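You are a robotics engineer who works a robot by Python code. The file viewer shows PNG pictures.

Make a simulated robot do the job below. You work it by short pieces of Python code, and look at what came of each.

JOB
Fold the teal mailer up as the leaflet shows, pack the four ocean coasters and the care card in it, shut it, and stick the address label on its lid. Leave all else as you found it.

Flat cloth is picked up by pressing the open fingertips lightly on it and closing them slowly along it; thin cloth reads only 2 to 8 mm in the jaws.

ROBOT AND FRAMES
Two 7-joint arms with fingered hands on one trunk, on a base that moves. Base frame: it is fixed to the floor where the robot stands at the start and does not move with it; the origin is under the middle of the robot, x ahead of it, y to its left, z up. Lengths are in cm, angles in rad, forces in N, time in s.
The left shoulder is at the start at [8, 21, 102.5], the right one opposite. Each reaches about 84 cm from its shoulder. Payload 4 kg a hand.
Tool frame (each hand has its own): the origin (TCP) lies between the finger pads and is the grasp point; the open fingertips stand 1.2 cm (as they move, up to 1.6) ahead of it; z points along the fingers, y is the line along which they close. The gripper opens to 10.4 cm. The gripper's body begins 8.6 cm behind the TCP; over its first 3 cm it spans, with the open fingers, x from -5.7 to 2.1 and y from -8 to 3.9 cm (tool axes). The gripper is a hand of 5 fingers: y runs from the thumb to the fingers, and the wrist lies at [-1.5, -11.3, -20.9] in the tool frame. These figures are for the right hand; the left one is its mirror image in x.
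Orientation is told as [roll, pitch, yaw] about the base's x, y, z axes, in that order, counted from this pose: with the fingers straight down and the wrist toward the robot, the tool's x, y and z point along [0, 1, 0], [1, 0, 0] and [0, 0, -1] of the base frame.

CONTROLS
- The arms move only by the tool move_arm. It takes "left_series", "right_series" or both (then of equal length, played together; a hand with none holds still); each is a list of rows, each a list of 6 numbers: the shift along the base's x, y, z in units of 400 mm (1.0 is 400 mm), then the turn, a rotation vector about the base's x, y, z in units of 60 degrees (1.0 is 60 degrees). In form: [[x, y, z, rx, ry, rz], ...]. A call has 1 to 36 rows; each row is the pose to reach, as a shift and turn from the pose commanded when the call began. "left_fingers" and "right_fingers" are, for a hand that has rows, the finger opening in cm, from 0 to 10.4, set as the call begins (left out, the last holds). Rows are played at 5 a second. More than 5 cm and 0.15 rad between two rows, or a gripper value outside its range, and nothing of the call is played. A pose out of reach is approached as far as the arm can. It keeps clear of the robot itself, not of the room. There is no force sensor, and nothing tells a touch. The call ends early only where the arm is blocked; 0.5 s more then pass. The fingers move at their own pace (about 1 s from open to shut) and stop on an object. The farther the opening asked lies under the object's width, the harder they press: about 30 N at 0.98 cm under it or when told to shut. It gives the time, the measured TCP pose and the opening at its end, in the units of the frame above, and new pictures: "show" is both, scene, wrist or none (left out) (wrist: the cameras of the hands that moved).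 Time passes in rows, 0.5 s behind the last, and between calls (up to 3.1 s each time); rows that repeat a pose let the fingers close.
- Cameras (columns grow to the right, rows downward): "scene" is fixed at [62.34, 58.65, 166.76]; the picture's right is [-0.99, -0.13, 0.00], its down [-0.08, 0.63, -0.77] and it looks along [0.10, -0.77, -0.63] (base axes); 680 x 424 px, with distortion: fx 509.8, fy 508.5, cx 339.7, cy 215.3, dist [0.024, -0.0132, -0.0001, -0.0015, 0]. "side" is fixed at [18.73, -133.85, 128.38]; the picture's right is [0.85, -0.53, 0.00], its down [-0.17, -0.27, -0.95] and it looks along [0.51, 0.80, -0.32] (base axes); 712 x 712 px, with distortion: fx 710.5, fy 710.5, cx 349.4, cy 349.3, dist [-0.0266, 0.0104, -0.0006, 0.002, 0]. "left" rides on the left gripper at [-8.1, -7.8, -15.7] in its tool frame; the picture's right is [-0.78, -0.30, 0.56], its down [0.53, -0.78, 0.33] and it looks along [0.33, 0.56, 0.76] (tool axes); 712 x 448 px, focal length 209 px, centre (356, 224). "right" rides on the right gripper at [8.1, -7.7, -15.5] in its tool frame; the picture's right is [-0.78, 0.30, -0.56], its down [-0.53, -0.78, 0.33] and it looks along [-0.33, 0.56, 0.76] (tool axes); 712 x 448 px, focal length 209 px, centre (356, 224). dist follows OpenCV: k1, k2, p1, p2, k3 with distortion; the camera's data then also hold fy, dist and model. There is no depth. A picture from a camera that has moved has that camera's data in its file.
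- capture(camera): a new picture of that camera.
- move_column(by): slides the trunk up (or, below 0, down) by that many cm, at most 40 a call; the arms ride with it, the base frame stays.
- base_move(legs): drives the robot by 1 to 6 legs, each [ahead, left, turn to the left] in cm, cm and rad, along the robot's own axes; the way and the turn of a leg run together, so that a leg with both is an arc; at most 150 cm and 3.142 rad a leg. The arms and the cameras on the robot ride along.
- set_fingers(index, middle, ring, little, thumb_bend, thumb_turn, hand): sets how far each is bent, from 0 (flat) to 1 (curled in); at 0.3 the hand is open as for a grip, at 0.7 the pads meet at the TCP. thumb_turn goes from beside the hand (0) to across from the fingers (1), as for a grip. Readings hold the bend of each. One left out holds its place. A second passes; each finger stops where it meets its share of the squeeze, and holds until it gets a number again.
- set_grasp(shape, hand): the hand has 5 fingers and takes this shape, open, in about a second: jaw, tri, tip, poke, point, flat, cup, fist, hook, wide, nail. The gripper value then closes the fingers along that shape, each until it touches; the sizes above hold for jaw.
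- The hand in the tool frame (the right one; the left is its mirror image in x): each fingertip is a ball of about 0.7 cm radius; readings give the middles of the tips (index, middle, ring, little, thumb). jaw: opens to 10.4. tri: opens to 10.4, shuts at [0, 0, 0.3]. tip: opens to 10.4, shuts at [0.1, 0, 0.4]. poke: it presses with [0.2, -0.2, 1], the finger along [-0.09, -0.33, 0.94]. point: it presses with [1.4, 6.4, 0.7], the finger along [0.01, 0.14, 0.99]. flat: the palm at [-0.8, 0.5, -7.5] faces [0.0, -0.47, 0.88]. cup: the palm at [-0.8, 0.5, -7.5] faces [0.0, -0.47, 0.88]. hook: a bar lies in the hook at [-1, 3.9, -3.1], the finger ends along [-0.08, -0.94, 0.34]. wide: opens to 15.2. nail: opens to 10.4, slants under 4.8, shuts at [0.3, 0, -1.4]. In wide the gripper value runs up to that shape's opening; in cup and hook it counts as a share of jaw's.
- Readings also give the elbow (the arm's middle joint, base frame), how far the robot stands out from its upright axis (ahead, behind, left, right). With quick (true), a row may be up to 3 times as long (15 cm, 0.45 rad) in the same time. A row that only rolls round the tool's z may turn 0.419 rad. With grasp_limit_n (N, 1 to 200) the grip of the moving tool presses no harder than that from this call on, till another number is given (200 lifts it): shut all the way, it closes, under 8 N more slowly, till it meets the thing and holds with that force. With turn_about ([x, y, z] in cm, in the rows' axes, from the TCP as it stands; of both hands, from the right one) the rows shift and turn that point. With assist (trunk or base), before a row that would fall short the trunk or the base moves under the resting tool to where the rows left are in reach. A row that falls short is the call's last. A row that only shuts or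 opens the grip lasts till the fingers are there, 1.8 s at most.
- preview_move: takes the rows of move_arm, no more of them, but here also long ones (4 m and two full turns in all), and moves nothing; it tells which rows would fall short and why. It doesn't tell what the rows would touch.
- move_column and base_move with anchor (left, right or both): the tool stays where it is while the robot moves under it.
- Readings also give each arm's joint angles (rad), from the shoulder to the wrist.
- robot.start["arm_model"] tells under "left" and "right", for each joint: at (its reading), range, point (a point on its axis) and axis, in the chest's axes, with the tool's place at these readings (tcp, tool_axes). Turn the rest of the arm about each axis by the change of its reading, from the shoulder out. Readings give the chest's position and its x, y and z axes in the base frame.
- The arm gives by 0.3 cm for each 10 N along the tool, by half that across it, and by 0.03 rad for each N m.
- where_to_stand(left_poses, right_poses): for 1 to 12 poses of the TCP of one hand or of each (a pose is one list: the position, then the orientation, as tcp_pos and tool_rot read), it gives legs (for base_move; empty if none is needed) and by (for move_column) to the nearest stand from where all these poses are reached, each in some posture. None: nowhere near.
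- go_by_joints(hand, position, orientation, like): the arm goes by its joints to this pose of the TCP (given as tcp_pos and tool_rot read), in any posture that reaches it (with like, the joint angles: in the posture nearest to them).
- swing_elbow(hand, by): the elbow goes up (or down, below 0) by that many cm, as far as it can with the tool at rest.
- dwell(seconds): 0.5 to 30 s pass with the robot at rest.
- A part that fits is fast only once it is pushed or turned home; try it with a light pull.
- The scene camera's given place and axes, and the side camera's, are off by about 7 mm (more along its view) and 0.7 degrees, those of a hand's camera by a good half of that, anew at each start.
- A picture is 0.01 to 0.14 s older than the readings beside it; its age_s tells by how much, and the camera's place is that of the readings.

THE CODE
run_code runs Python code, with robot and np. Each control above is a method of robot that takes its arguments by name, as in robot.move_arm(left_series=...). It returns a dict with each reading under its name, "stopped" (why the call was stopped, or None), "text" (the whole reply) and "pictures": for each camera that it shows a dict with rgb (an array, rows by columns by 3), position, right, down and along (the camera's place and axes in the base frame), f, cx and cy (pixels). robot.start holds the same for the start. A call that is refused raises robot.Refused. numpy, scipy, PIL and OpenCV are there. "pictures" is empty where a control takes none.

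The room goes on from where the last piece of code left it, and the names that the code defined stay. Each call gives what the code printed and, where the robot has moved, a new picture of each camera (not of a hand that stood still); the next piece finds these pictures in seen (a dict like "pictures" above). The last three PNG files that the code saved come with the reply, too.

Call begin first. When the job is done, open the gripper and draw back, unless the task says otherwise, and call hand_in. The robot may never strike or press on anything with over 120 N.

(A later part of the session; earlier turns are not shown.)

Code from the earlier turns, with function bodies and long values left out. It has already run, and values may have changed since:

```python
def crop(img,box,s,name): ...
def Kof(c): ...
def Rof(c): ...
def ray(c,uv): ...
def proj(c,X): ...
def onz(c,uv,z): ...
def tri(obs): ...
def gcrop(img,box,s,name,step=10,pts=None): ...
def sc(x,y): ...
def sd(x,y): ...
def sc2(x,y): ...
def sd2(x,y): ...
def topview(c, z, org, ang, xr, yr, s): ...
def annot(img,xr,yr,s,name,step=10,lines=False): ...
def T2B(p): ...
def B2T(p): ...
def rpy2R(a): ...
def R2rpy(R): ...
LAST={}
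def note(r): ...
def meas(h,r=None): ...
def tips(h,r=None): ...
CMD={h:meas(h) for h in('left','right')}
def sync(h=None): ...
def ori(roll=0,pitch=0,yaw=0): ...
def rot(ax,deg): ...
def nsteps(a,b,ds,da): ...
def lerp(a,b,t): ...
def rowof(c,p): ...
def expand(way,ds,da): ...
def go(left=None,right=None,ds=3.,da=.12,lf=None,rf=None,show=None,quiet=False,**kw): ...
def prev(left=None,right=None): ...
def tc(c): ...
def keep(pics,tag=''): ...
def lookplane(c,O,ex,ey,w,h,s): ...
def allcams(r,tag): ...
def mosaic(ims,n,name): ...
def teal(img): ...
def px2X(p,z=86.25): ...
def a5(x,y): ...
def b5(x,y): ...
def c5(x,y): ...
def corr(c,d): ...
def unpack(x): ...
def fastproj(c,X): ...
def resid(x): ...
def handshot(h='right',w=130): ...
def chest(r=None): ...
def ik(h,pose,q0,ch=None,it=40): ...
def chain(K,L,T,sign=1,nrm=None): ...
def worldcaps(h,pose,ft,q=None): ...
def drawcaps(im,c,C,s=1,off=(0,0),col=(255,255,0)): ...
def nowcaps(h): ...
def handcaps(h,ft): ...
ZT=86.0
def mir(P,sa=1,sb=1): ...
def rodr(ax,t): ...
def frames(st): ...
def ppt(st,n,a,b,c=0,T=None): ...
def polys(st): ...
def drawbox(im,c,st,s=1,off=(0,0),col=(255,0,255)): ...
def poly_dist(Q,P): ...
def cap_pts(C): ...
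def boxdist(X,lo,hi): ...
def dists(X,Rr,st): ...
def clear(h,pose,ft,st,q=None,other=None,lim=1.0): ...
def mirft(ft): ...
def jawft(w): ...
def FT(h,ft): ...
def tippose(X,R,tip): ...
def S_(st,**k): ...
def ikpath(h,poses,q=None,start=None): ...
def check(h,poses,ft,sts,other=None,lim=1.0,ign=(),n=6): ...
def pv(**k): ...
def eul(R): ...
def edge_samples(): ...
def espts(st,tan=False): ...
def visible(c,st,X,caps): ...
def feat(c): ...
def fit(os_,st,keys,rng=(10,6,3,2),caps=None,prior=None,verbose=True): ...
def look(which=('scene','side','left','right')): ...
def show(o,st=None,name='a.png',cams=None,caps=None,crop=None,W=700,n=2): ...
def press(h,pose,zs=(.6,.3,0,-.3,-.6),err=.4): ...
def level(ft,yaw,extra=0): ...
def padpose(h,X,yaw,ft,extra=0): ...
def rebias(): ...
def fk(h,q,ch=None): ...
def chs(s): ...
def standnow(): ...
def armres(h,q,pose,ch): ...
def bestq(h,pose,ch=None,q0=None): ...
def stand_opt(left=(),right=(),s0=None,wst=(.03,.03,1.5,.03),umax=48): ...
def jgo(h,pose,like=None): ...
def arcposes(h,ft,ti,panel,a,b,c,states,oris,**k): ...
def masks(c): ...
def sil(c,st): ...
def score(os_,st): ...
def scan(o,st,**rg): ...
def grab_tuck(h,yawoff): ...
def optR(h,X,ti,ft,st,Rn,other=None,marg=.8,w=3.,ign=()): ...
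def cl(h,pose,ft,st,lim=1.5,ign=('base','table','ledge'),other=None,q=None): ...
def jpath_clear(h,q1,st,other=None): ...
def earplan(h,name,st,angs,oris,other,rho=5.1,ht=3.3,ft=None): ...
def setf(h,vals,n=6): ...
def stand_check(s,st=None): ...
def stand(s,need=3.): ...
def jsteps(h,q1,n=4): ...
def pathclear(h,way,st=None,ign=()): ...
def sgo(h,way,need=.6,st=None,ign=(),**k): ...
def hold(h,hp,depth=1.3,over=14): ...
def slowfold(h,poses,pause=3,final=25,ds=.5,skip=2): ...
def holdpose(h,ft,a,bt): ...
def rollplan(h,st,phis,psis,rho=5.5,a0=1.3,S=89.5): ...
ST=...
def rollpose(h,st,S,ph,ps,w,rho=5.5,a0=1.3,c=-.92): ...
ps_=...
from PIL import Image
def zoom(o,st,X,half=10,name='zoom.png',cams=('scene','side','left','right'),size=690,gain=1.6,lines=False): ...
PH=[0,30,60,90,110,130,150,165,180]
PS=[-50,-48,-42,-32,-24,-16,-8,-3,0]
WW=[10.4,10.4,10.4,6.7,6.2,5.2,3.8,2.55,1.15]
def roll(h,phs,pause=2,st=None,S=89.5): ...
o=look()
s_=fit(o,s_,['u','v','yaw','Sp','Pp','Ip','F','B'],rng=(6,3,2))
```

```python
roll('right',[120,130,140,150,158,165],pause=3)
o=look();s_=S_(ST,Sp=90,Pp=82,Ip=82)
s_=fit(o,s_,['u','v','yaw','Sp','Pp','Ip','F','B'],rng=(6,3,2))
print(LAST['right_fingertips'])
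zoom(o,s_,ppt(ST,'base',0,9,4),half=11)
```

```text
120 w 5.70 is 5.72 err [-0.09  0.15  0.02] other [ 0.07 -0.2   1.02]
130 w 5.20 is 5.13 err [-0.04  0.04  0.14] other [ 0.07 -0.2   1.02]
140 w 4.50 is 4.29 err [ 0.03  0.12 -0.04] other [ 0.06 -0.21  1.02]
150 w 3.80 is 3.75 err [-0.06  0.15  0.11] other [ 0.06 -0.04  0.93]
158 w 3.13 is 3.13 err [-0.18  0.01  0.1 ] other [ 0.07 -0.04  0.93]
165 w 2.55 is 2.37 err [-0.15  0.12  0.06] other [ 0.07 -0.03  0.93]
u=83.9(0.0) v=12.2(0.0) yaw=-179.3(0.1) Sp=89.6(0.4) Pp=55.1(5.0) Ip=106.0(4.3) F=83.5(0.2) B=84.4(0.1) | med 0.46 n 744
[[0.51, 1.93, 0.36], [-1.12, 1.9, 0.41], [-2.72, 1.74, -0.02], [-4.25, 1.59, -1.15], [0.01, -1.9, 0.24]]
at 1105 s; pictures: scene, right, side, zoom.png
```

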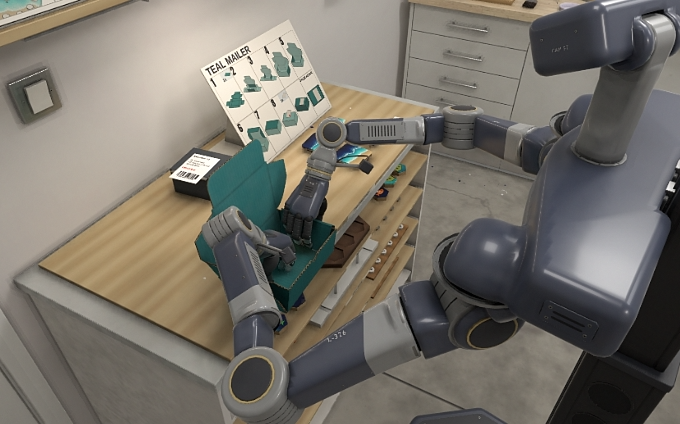

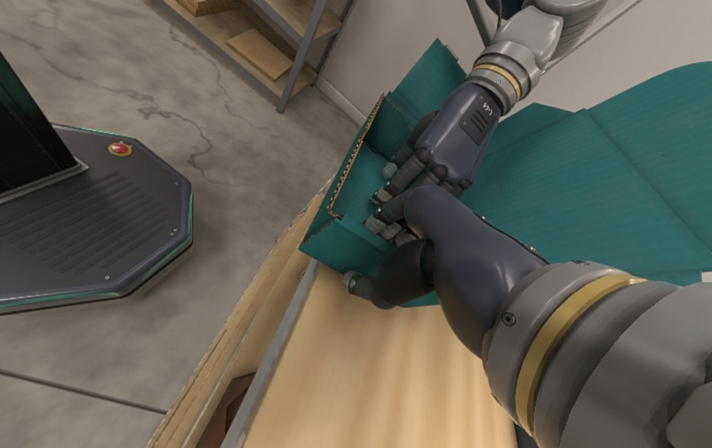

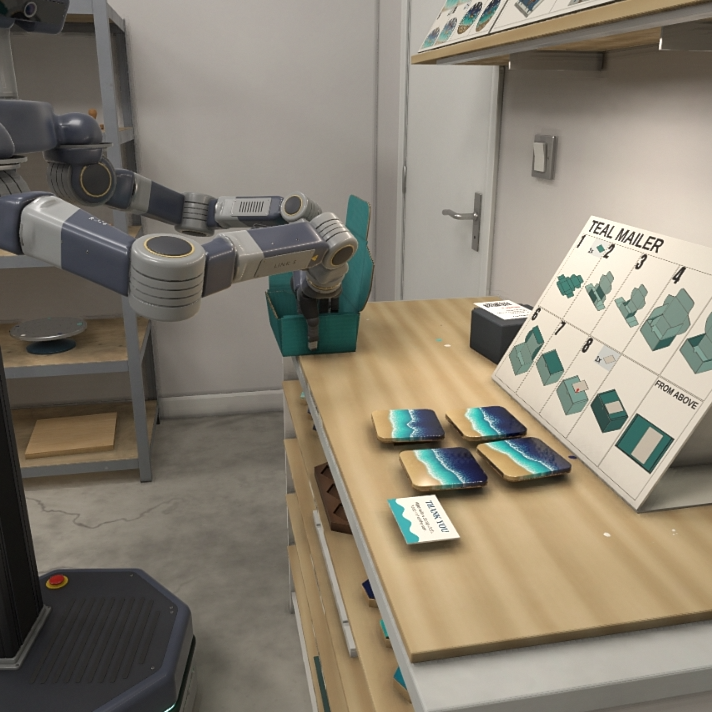

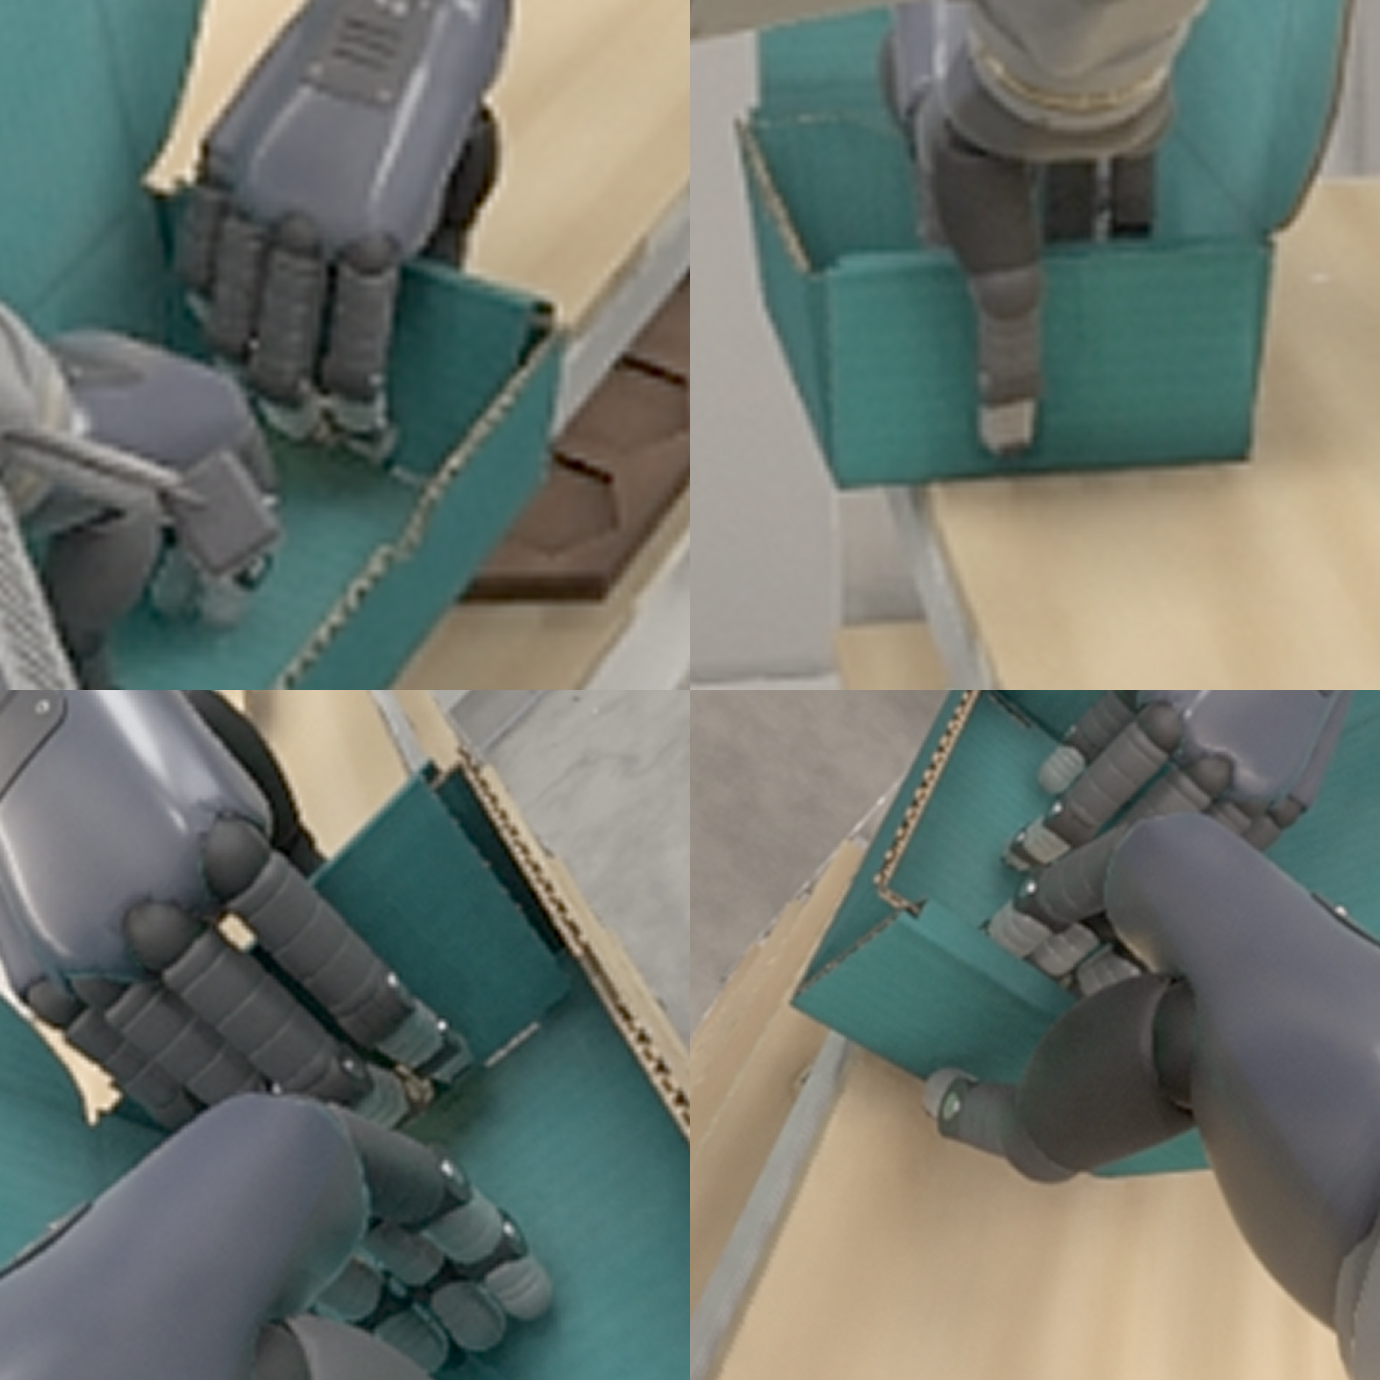

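```python
roll('right',[172,180],pause=3)
print(LAST['right_fingertips'])
go(right=[CMD['right']]*2,rf=0.3,quiet=True);note(robot.dwell(seconds=3))
print(LAST['right_gripper_width'],LAST['right_fingertips'],meas('right')[0]-CMD['right'][0])
o=look();s_=S_(ST,Sp=90,Pp=90,Ip=90)
s_=fit(o,s_,['u','v','yaw','Sp','Pp','Ip','F','B'],rng=(6,3,2))
zoom(o,s_,ppt(ST,'base',0,9,4),half=11)
```

```text
172 w 1.90 is 1.77 err [-0.23  0.19  0.05] other [ 0.07 -0.04  0.93]
180 w 1.15 is 1.03 err [-0.17  0.09  0.07] other [ 0.06 -0.05  0.93]
[[0.62, 1.18, 0.39], [-1.15, 1.15, 0.33], [-2.76, 1.69, -0.05], [-4.29, 1.1, -1.14], [-0.01, -1.41, 0.3]]
0.8 [[0.63, 0.94, 0.34], [-1.12, 1.03, 0.29], [-2.76, 1.0, 0.04], [-4.29, 1.0, -1.16], [-0.01, -0.92, 0.2]] [-0.09  0.05 -0.06]
u=83.9(0.0) v=12.2(0.0) yaw=-179.4(0.1) Sp=91.3(0.4) Pp=52.6(4.3) Ip=123.0(3.9) F=83.4(0.2) B=84.9(0.1) | med 0.44 n 765
at 1117 s; pictures: scene, right, side, zoom.png
```

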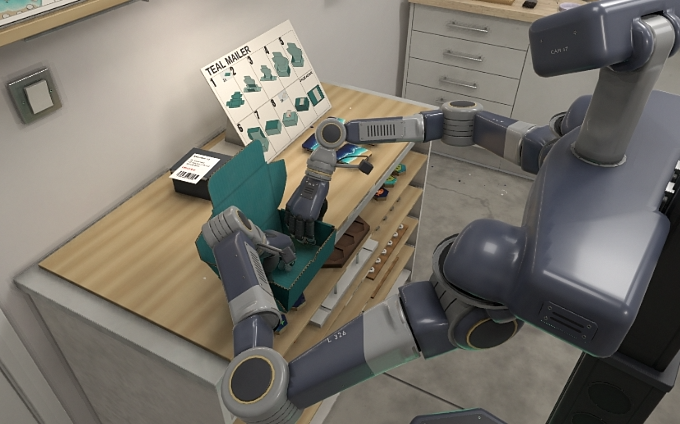

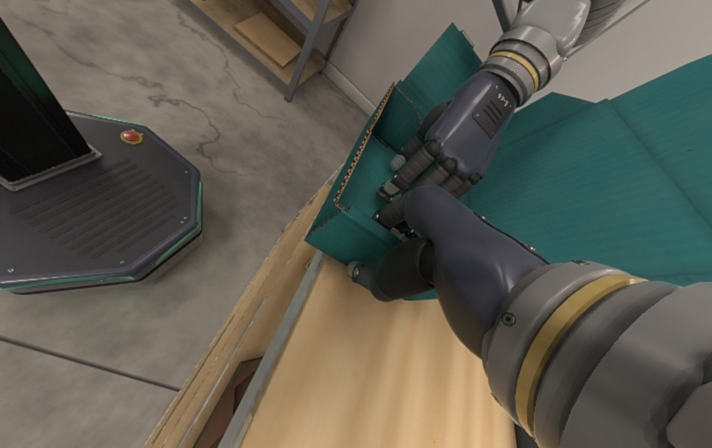

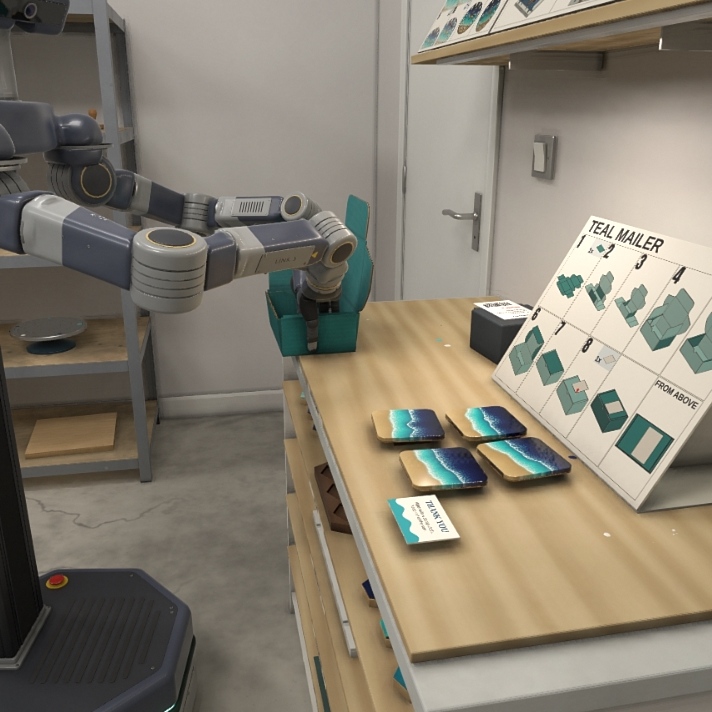

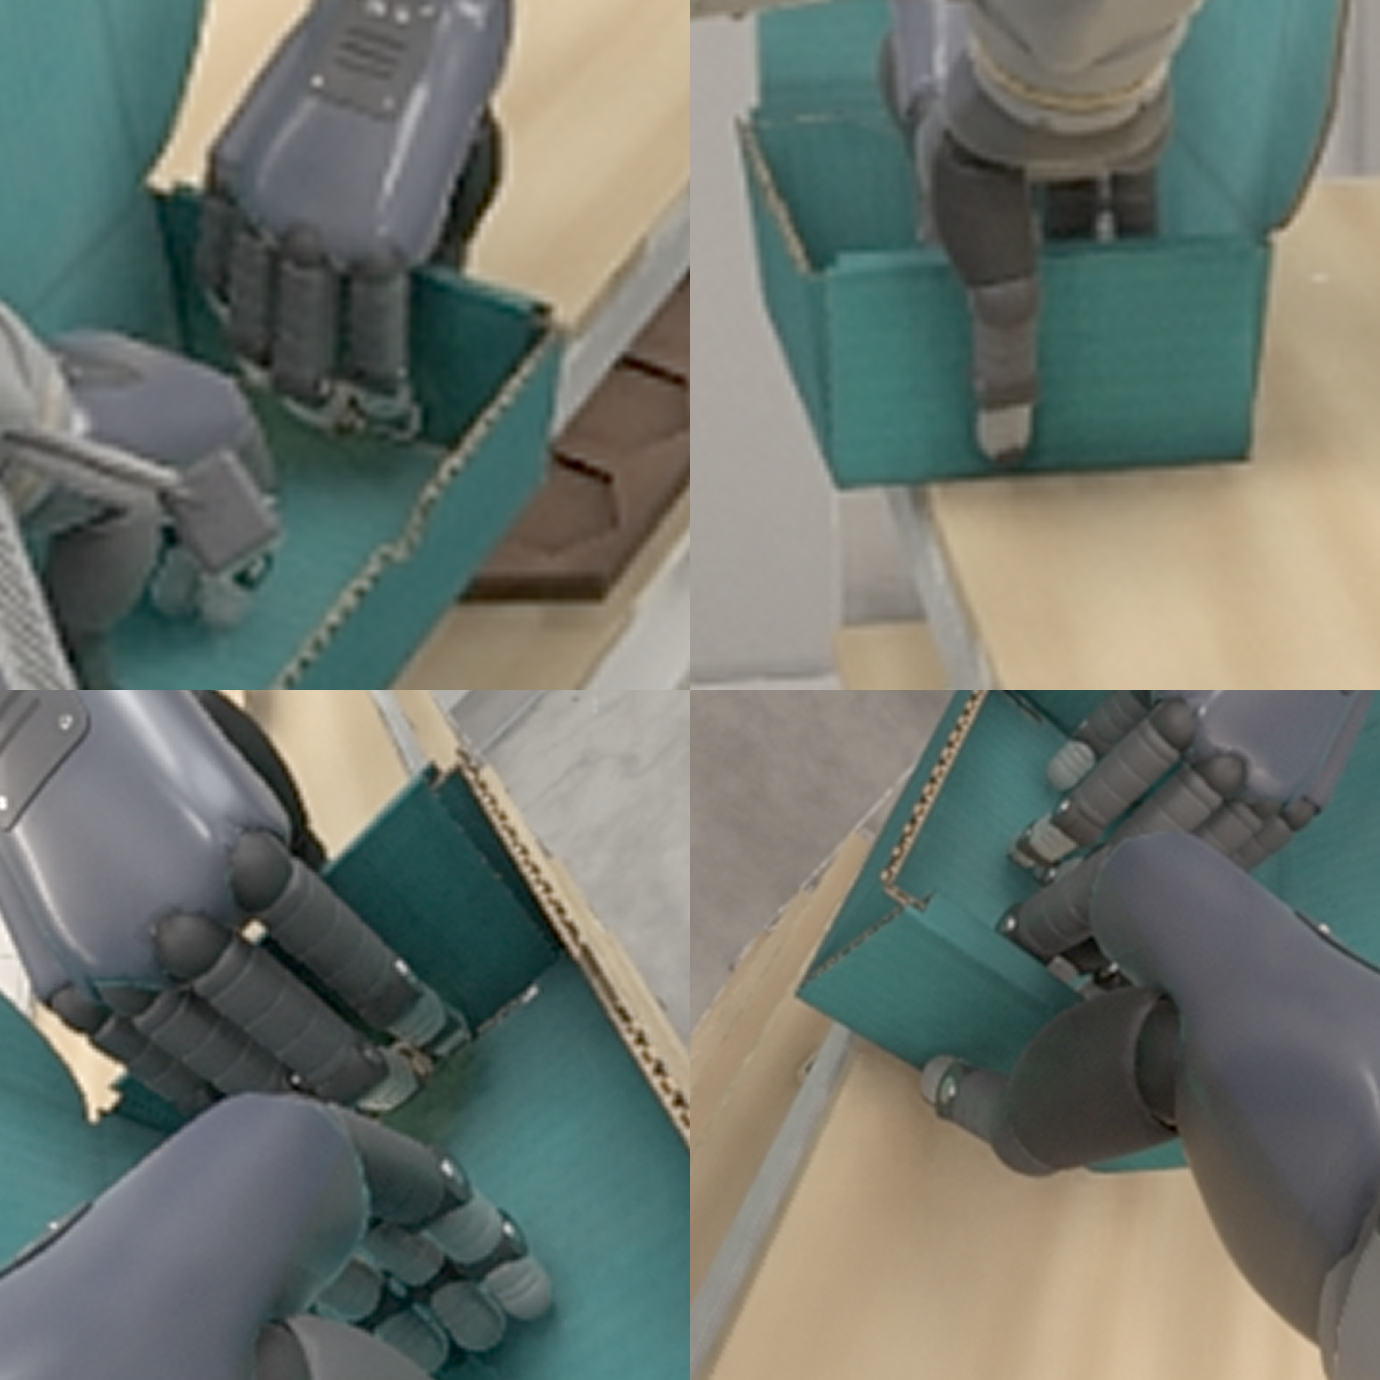

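```python
note(robot.dwell(seconds=20))
o0=look()
p165,_=rollpose('right',ST,89.5,158,-5,3.1)
go(right=[CMD['right']]*2,rf=1.4,quiet=True)
go(right=p165,rf=3.6,ds=.4,quiet=True);note(robot.dwell(seconds=2))
o=look();s_=S_(ST,Sp=90,Pp=70,Ip=105)
s_=fit(o,s_,['u','v','yaw','Sp','Pp','Ip','F','B'],rng=(6,3,2))
zoom(o,s_,ppt(ST,'base',0,9,4),half=11)
```

```text
u=83.9(0.0) v=12.2(0.0) yaw=-179.4(0.1) Sp=91.2(0.5) Pp=49.9(5.1) Ip=124.7(4.3) F=83.7(0.2) B=84.9(0.1) | med 0.43 n 746
at 1141 s; pictures: scene, right, side, zoom.png
```

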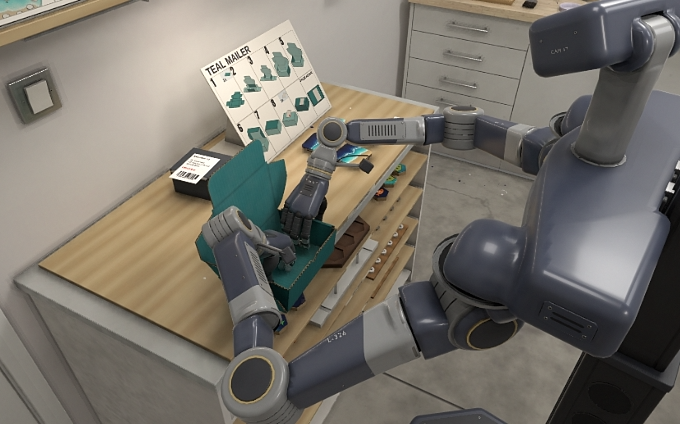

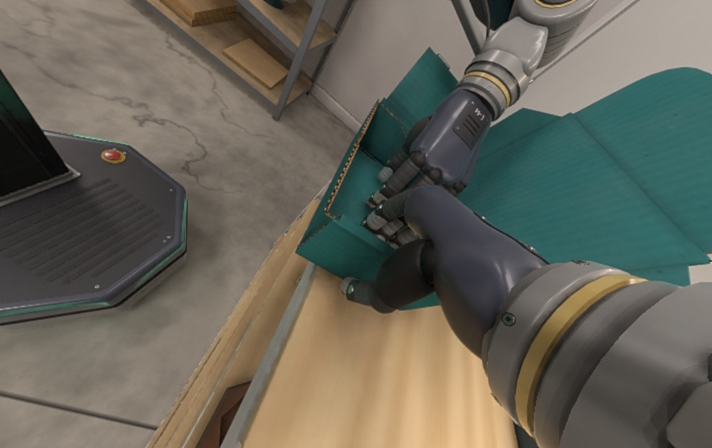

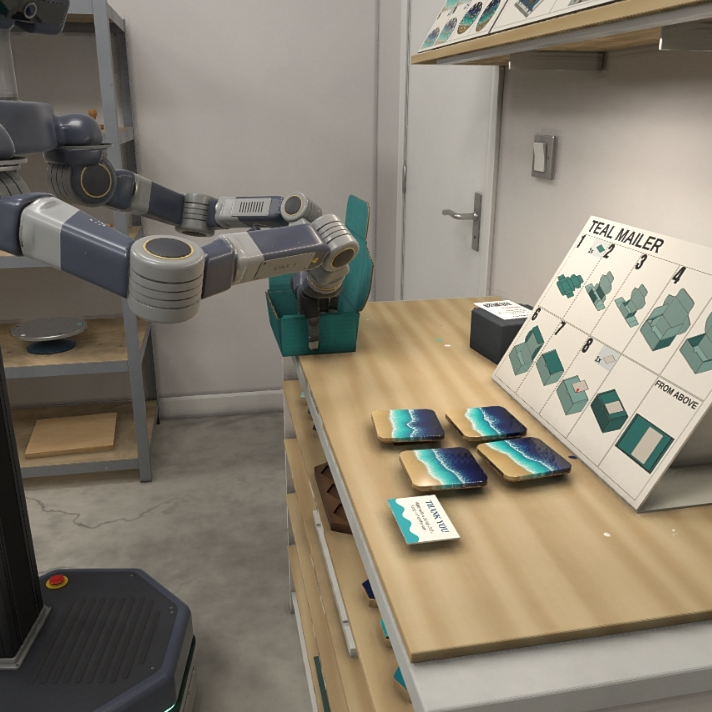

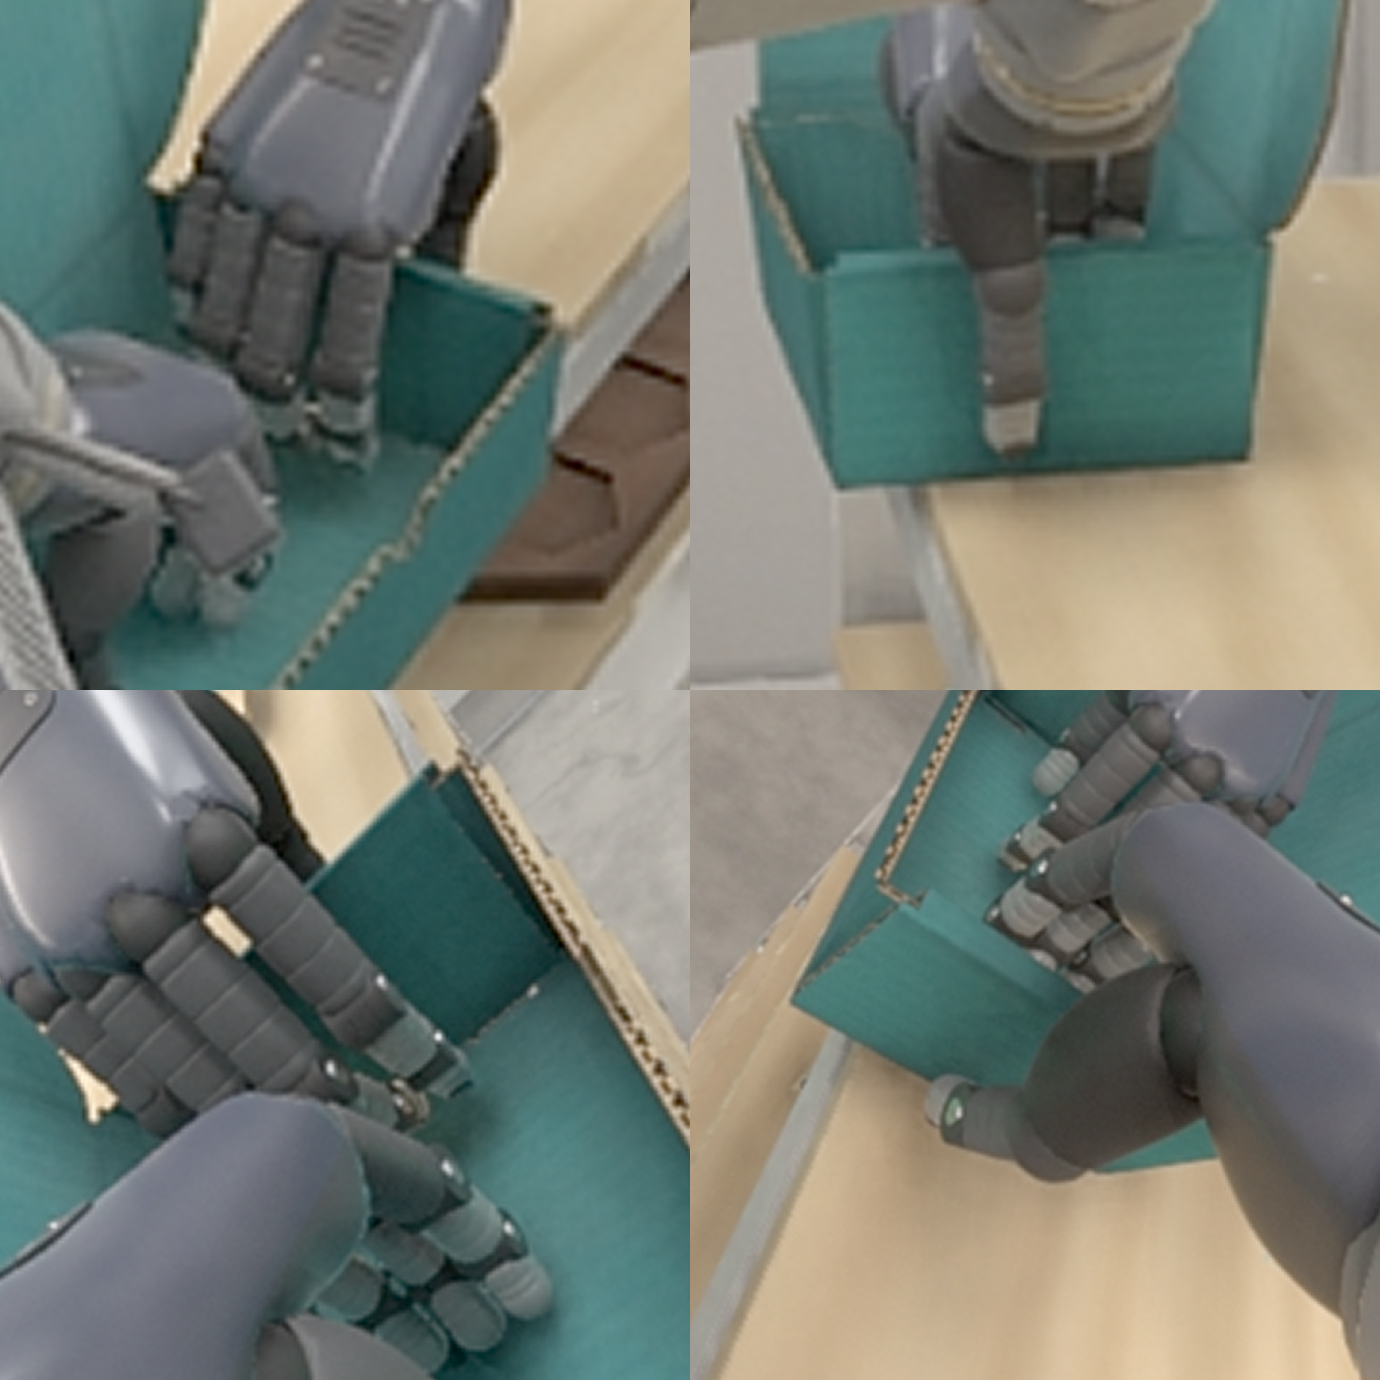

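```python
ST.update(Sp=90.5,Pp=60,Ip=118,eBp=90,eFp=90,F=83.6,B=84.9,u=s_['u'],v=s_['v'],yaw=s_['yaw'])
p,R=CMD['right']
go(right=[(p+[0,0,.3],R),(p+[0,-.3,9],R)],ds=1.5,quiet=True)
go(right=[(p+[-2,-6,11],R)],quiet=True)
o=look()
s_=fit(o,ST,['u','v','yaw','Sp','Pp','Ip','F','B'],rng=(4,3,2))
zoom(o,s_,ppt(ST,'base',0,9,4),half=10,gain=2)
```

```text
u=83.9(0.0) v=12.2(0.0) yaw=-179.4(0.1) Sp=90.8(0.5) Pp=51.5(3.3) Ip=123.1(3.0) F=84.3(0.2) B=84.8(0.1) | med 0.47 n 882
at 1144 s; pictures: scene, right, side, zoom.png
```

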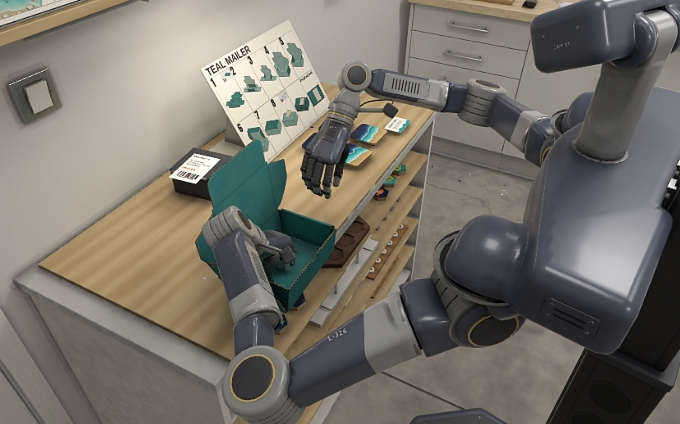

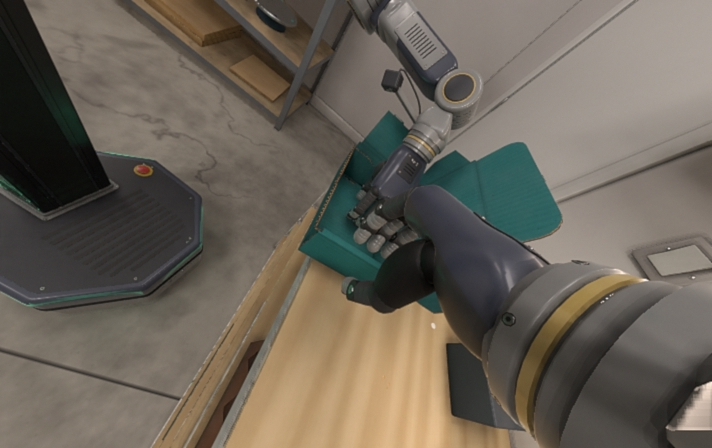

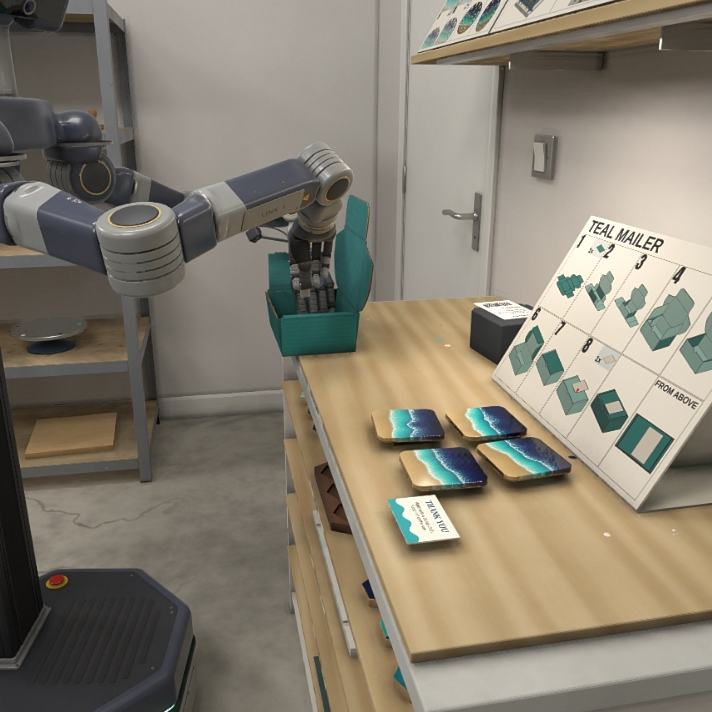

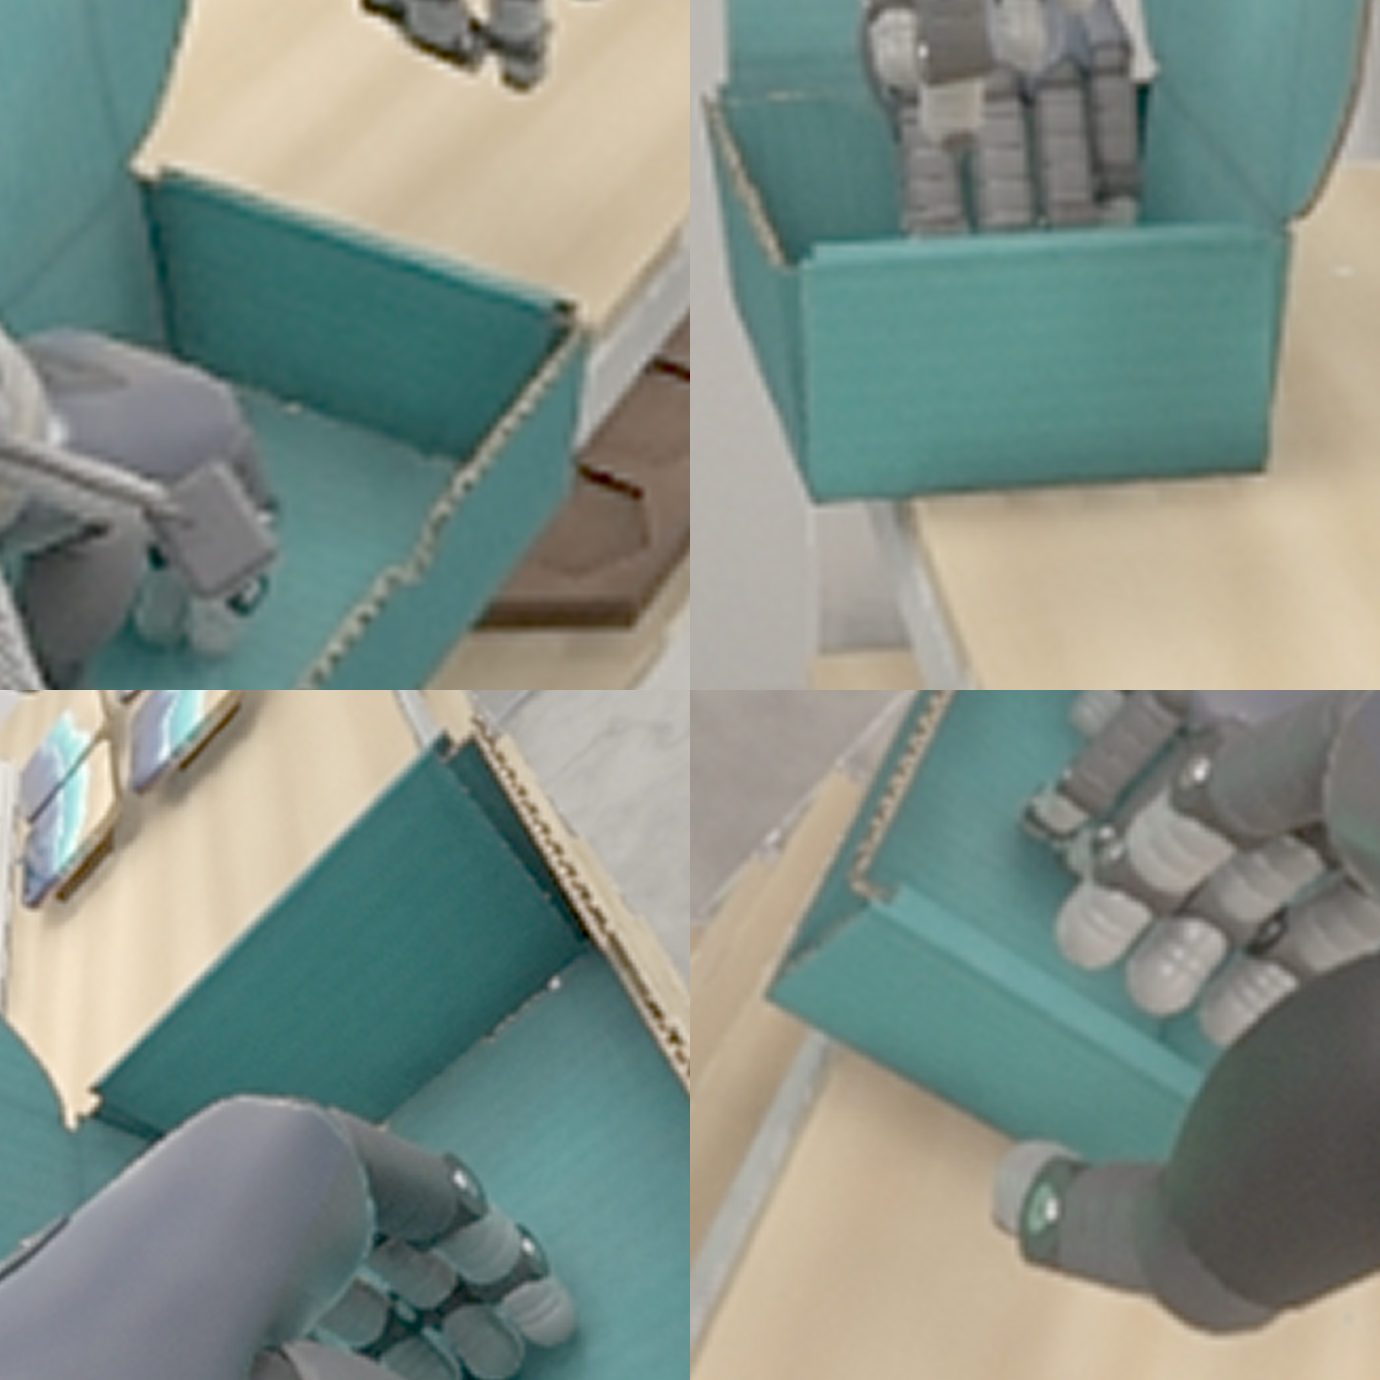

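```python
ST.update(Sp=90,Pp=90,Ip=90,F=84.3,B=84.8)
R=ori(0,-10,ST['yaw']+180+90);ft=np.array(LAST['right_fingertips'])
X=ppt(ST,'base',0.0,9.95);X[2]=ZT+7.45+.9
pp=tippose(X,R,ft[1])
print(cl('right',pp,ft,ST,2,other=nowcaps('left')))
go(right=[(pp[0]+[0,0,2.5],R),(pp[0]+[0,0,1.2],R)],quiet=True)
for dz in (.9,.6,.3,0,-.3,-.6):
    go(right=(pp[0]+[0,0,dz],R),quiet=True);e=meas('right')[0]-CMD['right'][0]
    print(dz,e,tips('right')[:3,2],tips('right')[:3,1])
    if e[2]>.5:break
note(robot.dwell(seconds=3))
go(right=[(pp[0]+[0,0,3],R),(pp[0]+[-2,-8,5],R)],quiet=True)
o=look()
s_=fit(o,ST,['u','v','yaw','Sp','Pp','Ip','F','B'],rng=(4,3,2))
zoom(o,s_,ppt(ST,'base',0,9,4),half=10,gain=2)
```

```text
t1/Pp:0.2 t0/Pp:0.2 t1/Ip:0.3 t1/Sp:0.3 t0/Ip:0.3 t0/Sp:0.3 t2/Pp:0.5 t2/Sp:0.5
0.9 [-0.11  0.04  0.02] [95.31 95.28 95.57] [2.3  2.29 2.25]
0.6 [-0.24  0.14 -0.06] [94.93 94.9  95.19] [2.4  2.39 2.35]
0.3 [-0.02  0.13 -0.05] [94.64 94.61 94.9 ] [2.39 2.38 2.34]
0 [-0.    0.07  0.  ] [94.28 94.37 94.66] [2.4  2.33 2.28]
-0.3 [0.03 0.12 0.25] [94.24 94.44 94.62] [2.45 2.26 2.34]
-0.6 [-0.01  0.17  0.63] [94.38 94.53 94.73] [2.43 2.3  2.38]
u=83.9(0.0) v=12.2(0.0) yaw=-179.4(0.1) Sp=90.7(0.5) Pp=52.9(3.4) Ip=121.4(3.0) F=84.4(0.2) B=85.0(0.1) | med 0.48 n 863
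at 1153 s; pictures: scene, right, side, zoom.png
```

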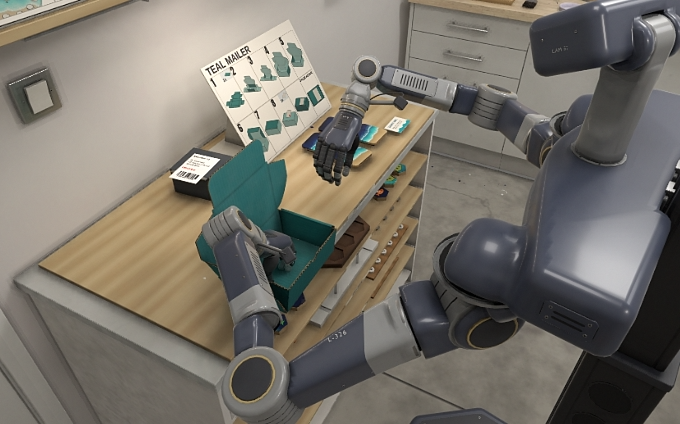

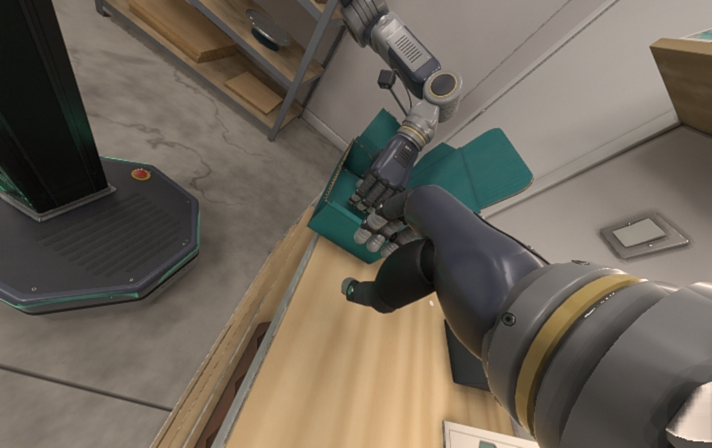

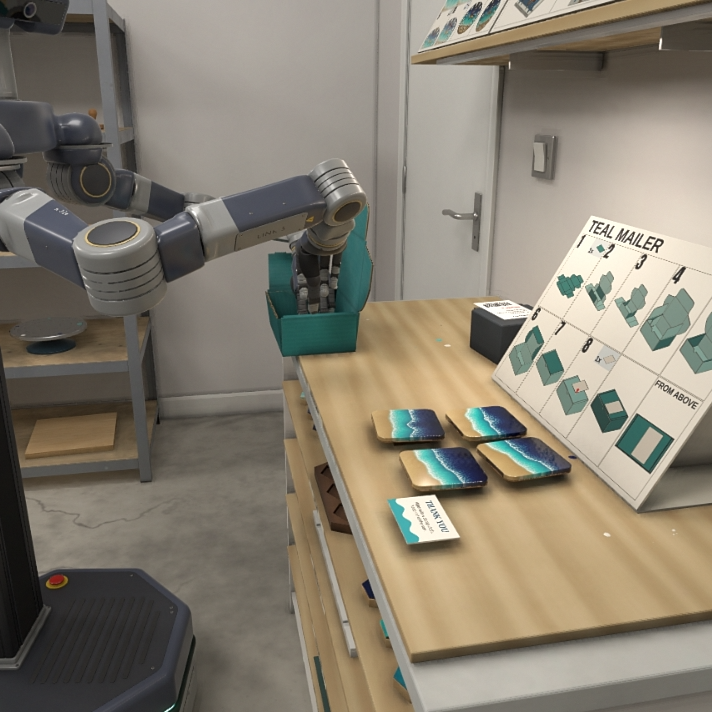

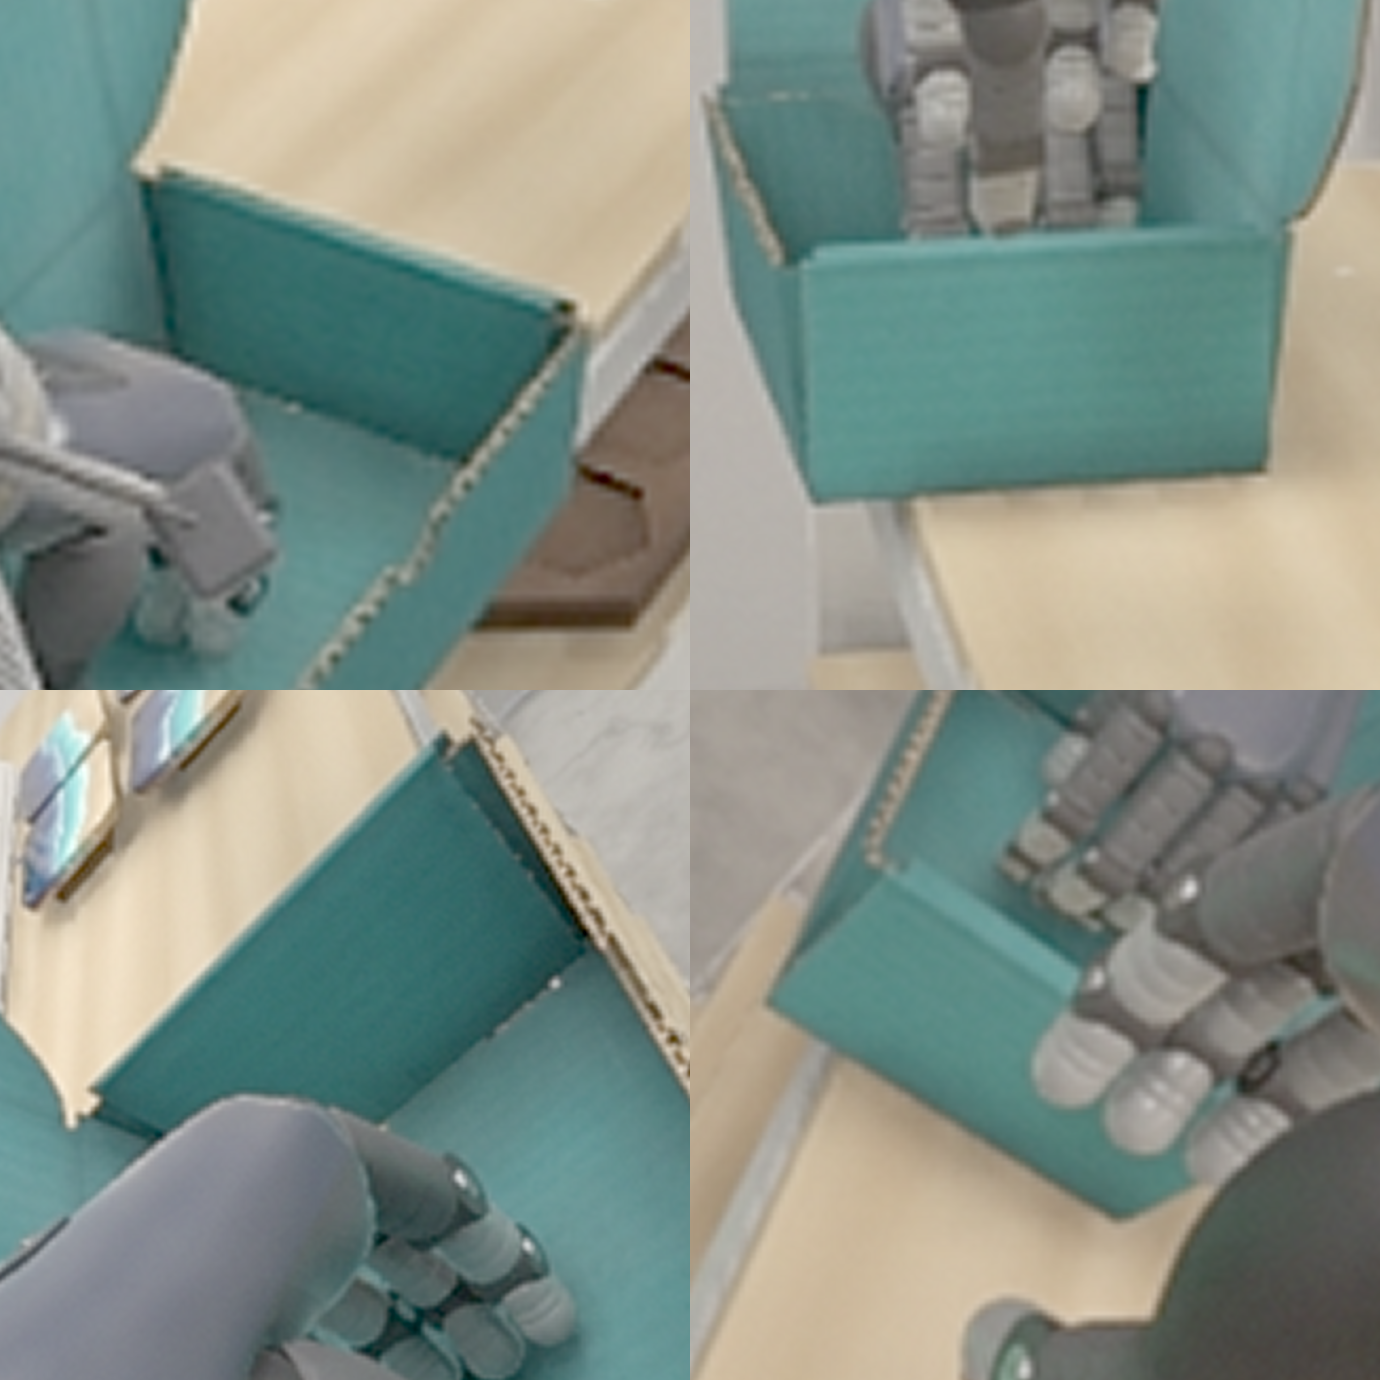

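```python
p,R=CMD['left']
go(left=(p+[0,0,2.5],R),ds=.8,quiet=True)
sgo('left',[(p+[0,-2,8],R),(p+[-1,-2,19],R)],need=.3)
sgo('left',[(p+[-10,8,19],R)])
p,R=CMD['right'];sgo('right',[(p+[-8,-2,8],R)])
print(CMD['left'][0],CMD['right'][0])
stand([31,14.4,np.radians(10),116])
print(standnow());
for h in('left','right'):print(h,meas(h)[0],eul(meas(h)[1]),LAST[h+'_joint angles'])
o=look()
s_=fit(o,ST,['u','v','yaw','Sm','F','B','lid','eFm','eBm'],rng=(4,3,2))
show(o,s_,'now.png')
```

```text
[ 73.17  23.77 105.71] [ 72.92 -10.3  107.33]
sweep (5.8, 'left', 't2', 'Im')
stand now [30.95 14.83] 9.9 116.0
[ 30.95  14.83   0.17 115.96]
left [ 66.31  42.09 105.7 ] [  0.  -1. -70.] [1.162, 1.487, -1.091, 1.778, 2.033, -1.562, -0.686]
right [ 77.43  10.02 107.23] [ -0. -10. 110.] [0.81, 1.525, -1.15, 1.433, 2.192, -1.567, -1.0]
u=83.8(0.0) v=12.3(0.0) yaw=-179.3(0.1) Sm=69.8(0.5) F=86.3(0.2) B=84.5(0.4) lid=-0.3(0.6) eFm=93.1(1.5) eBm=88.8(2.4) | med 0.28 n 1043
at 1162 s; pictures: scene, right, left, side, now.png
```

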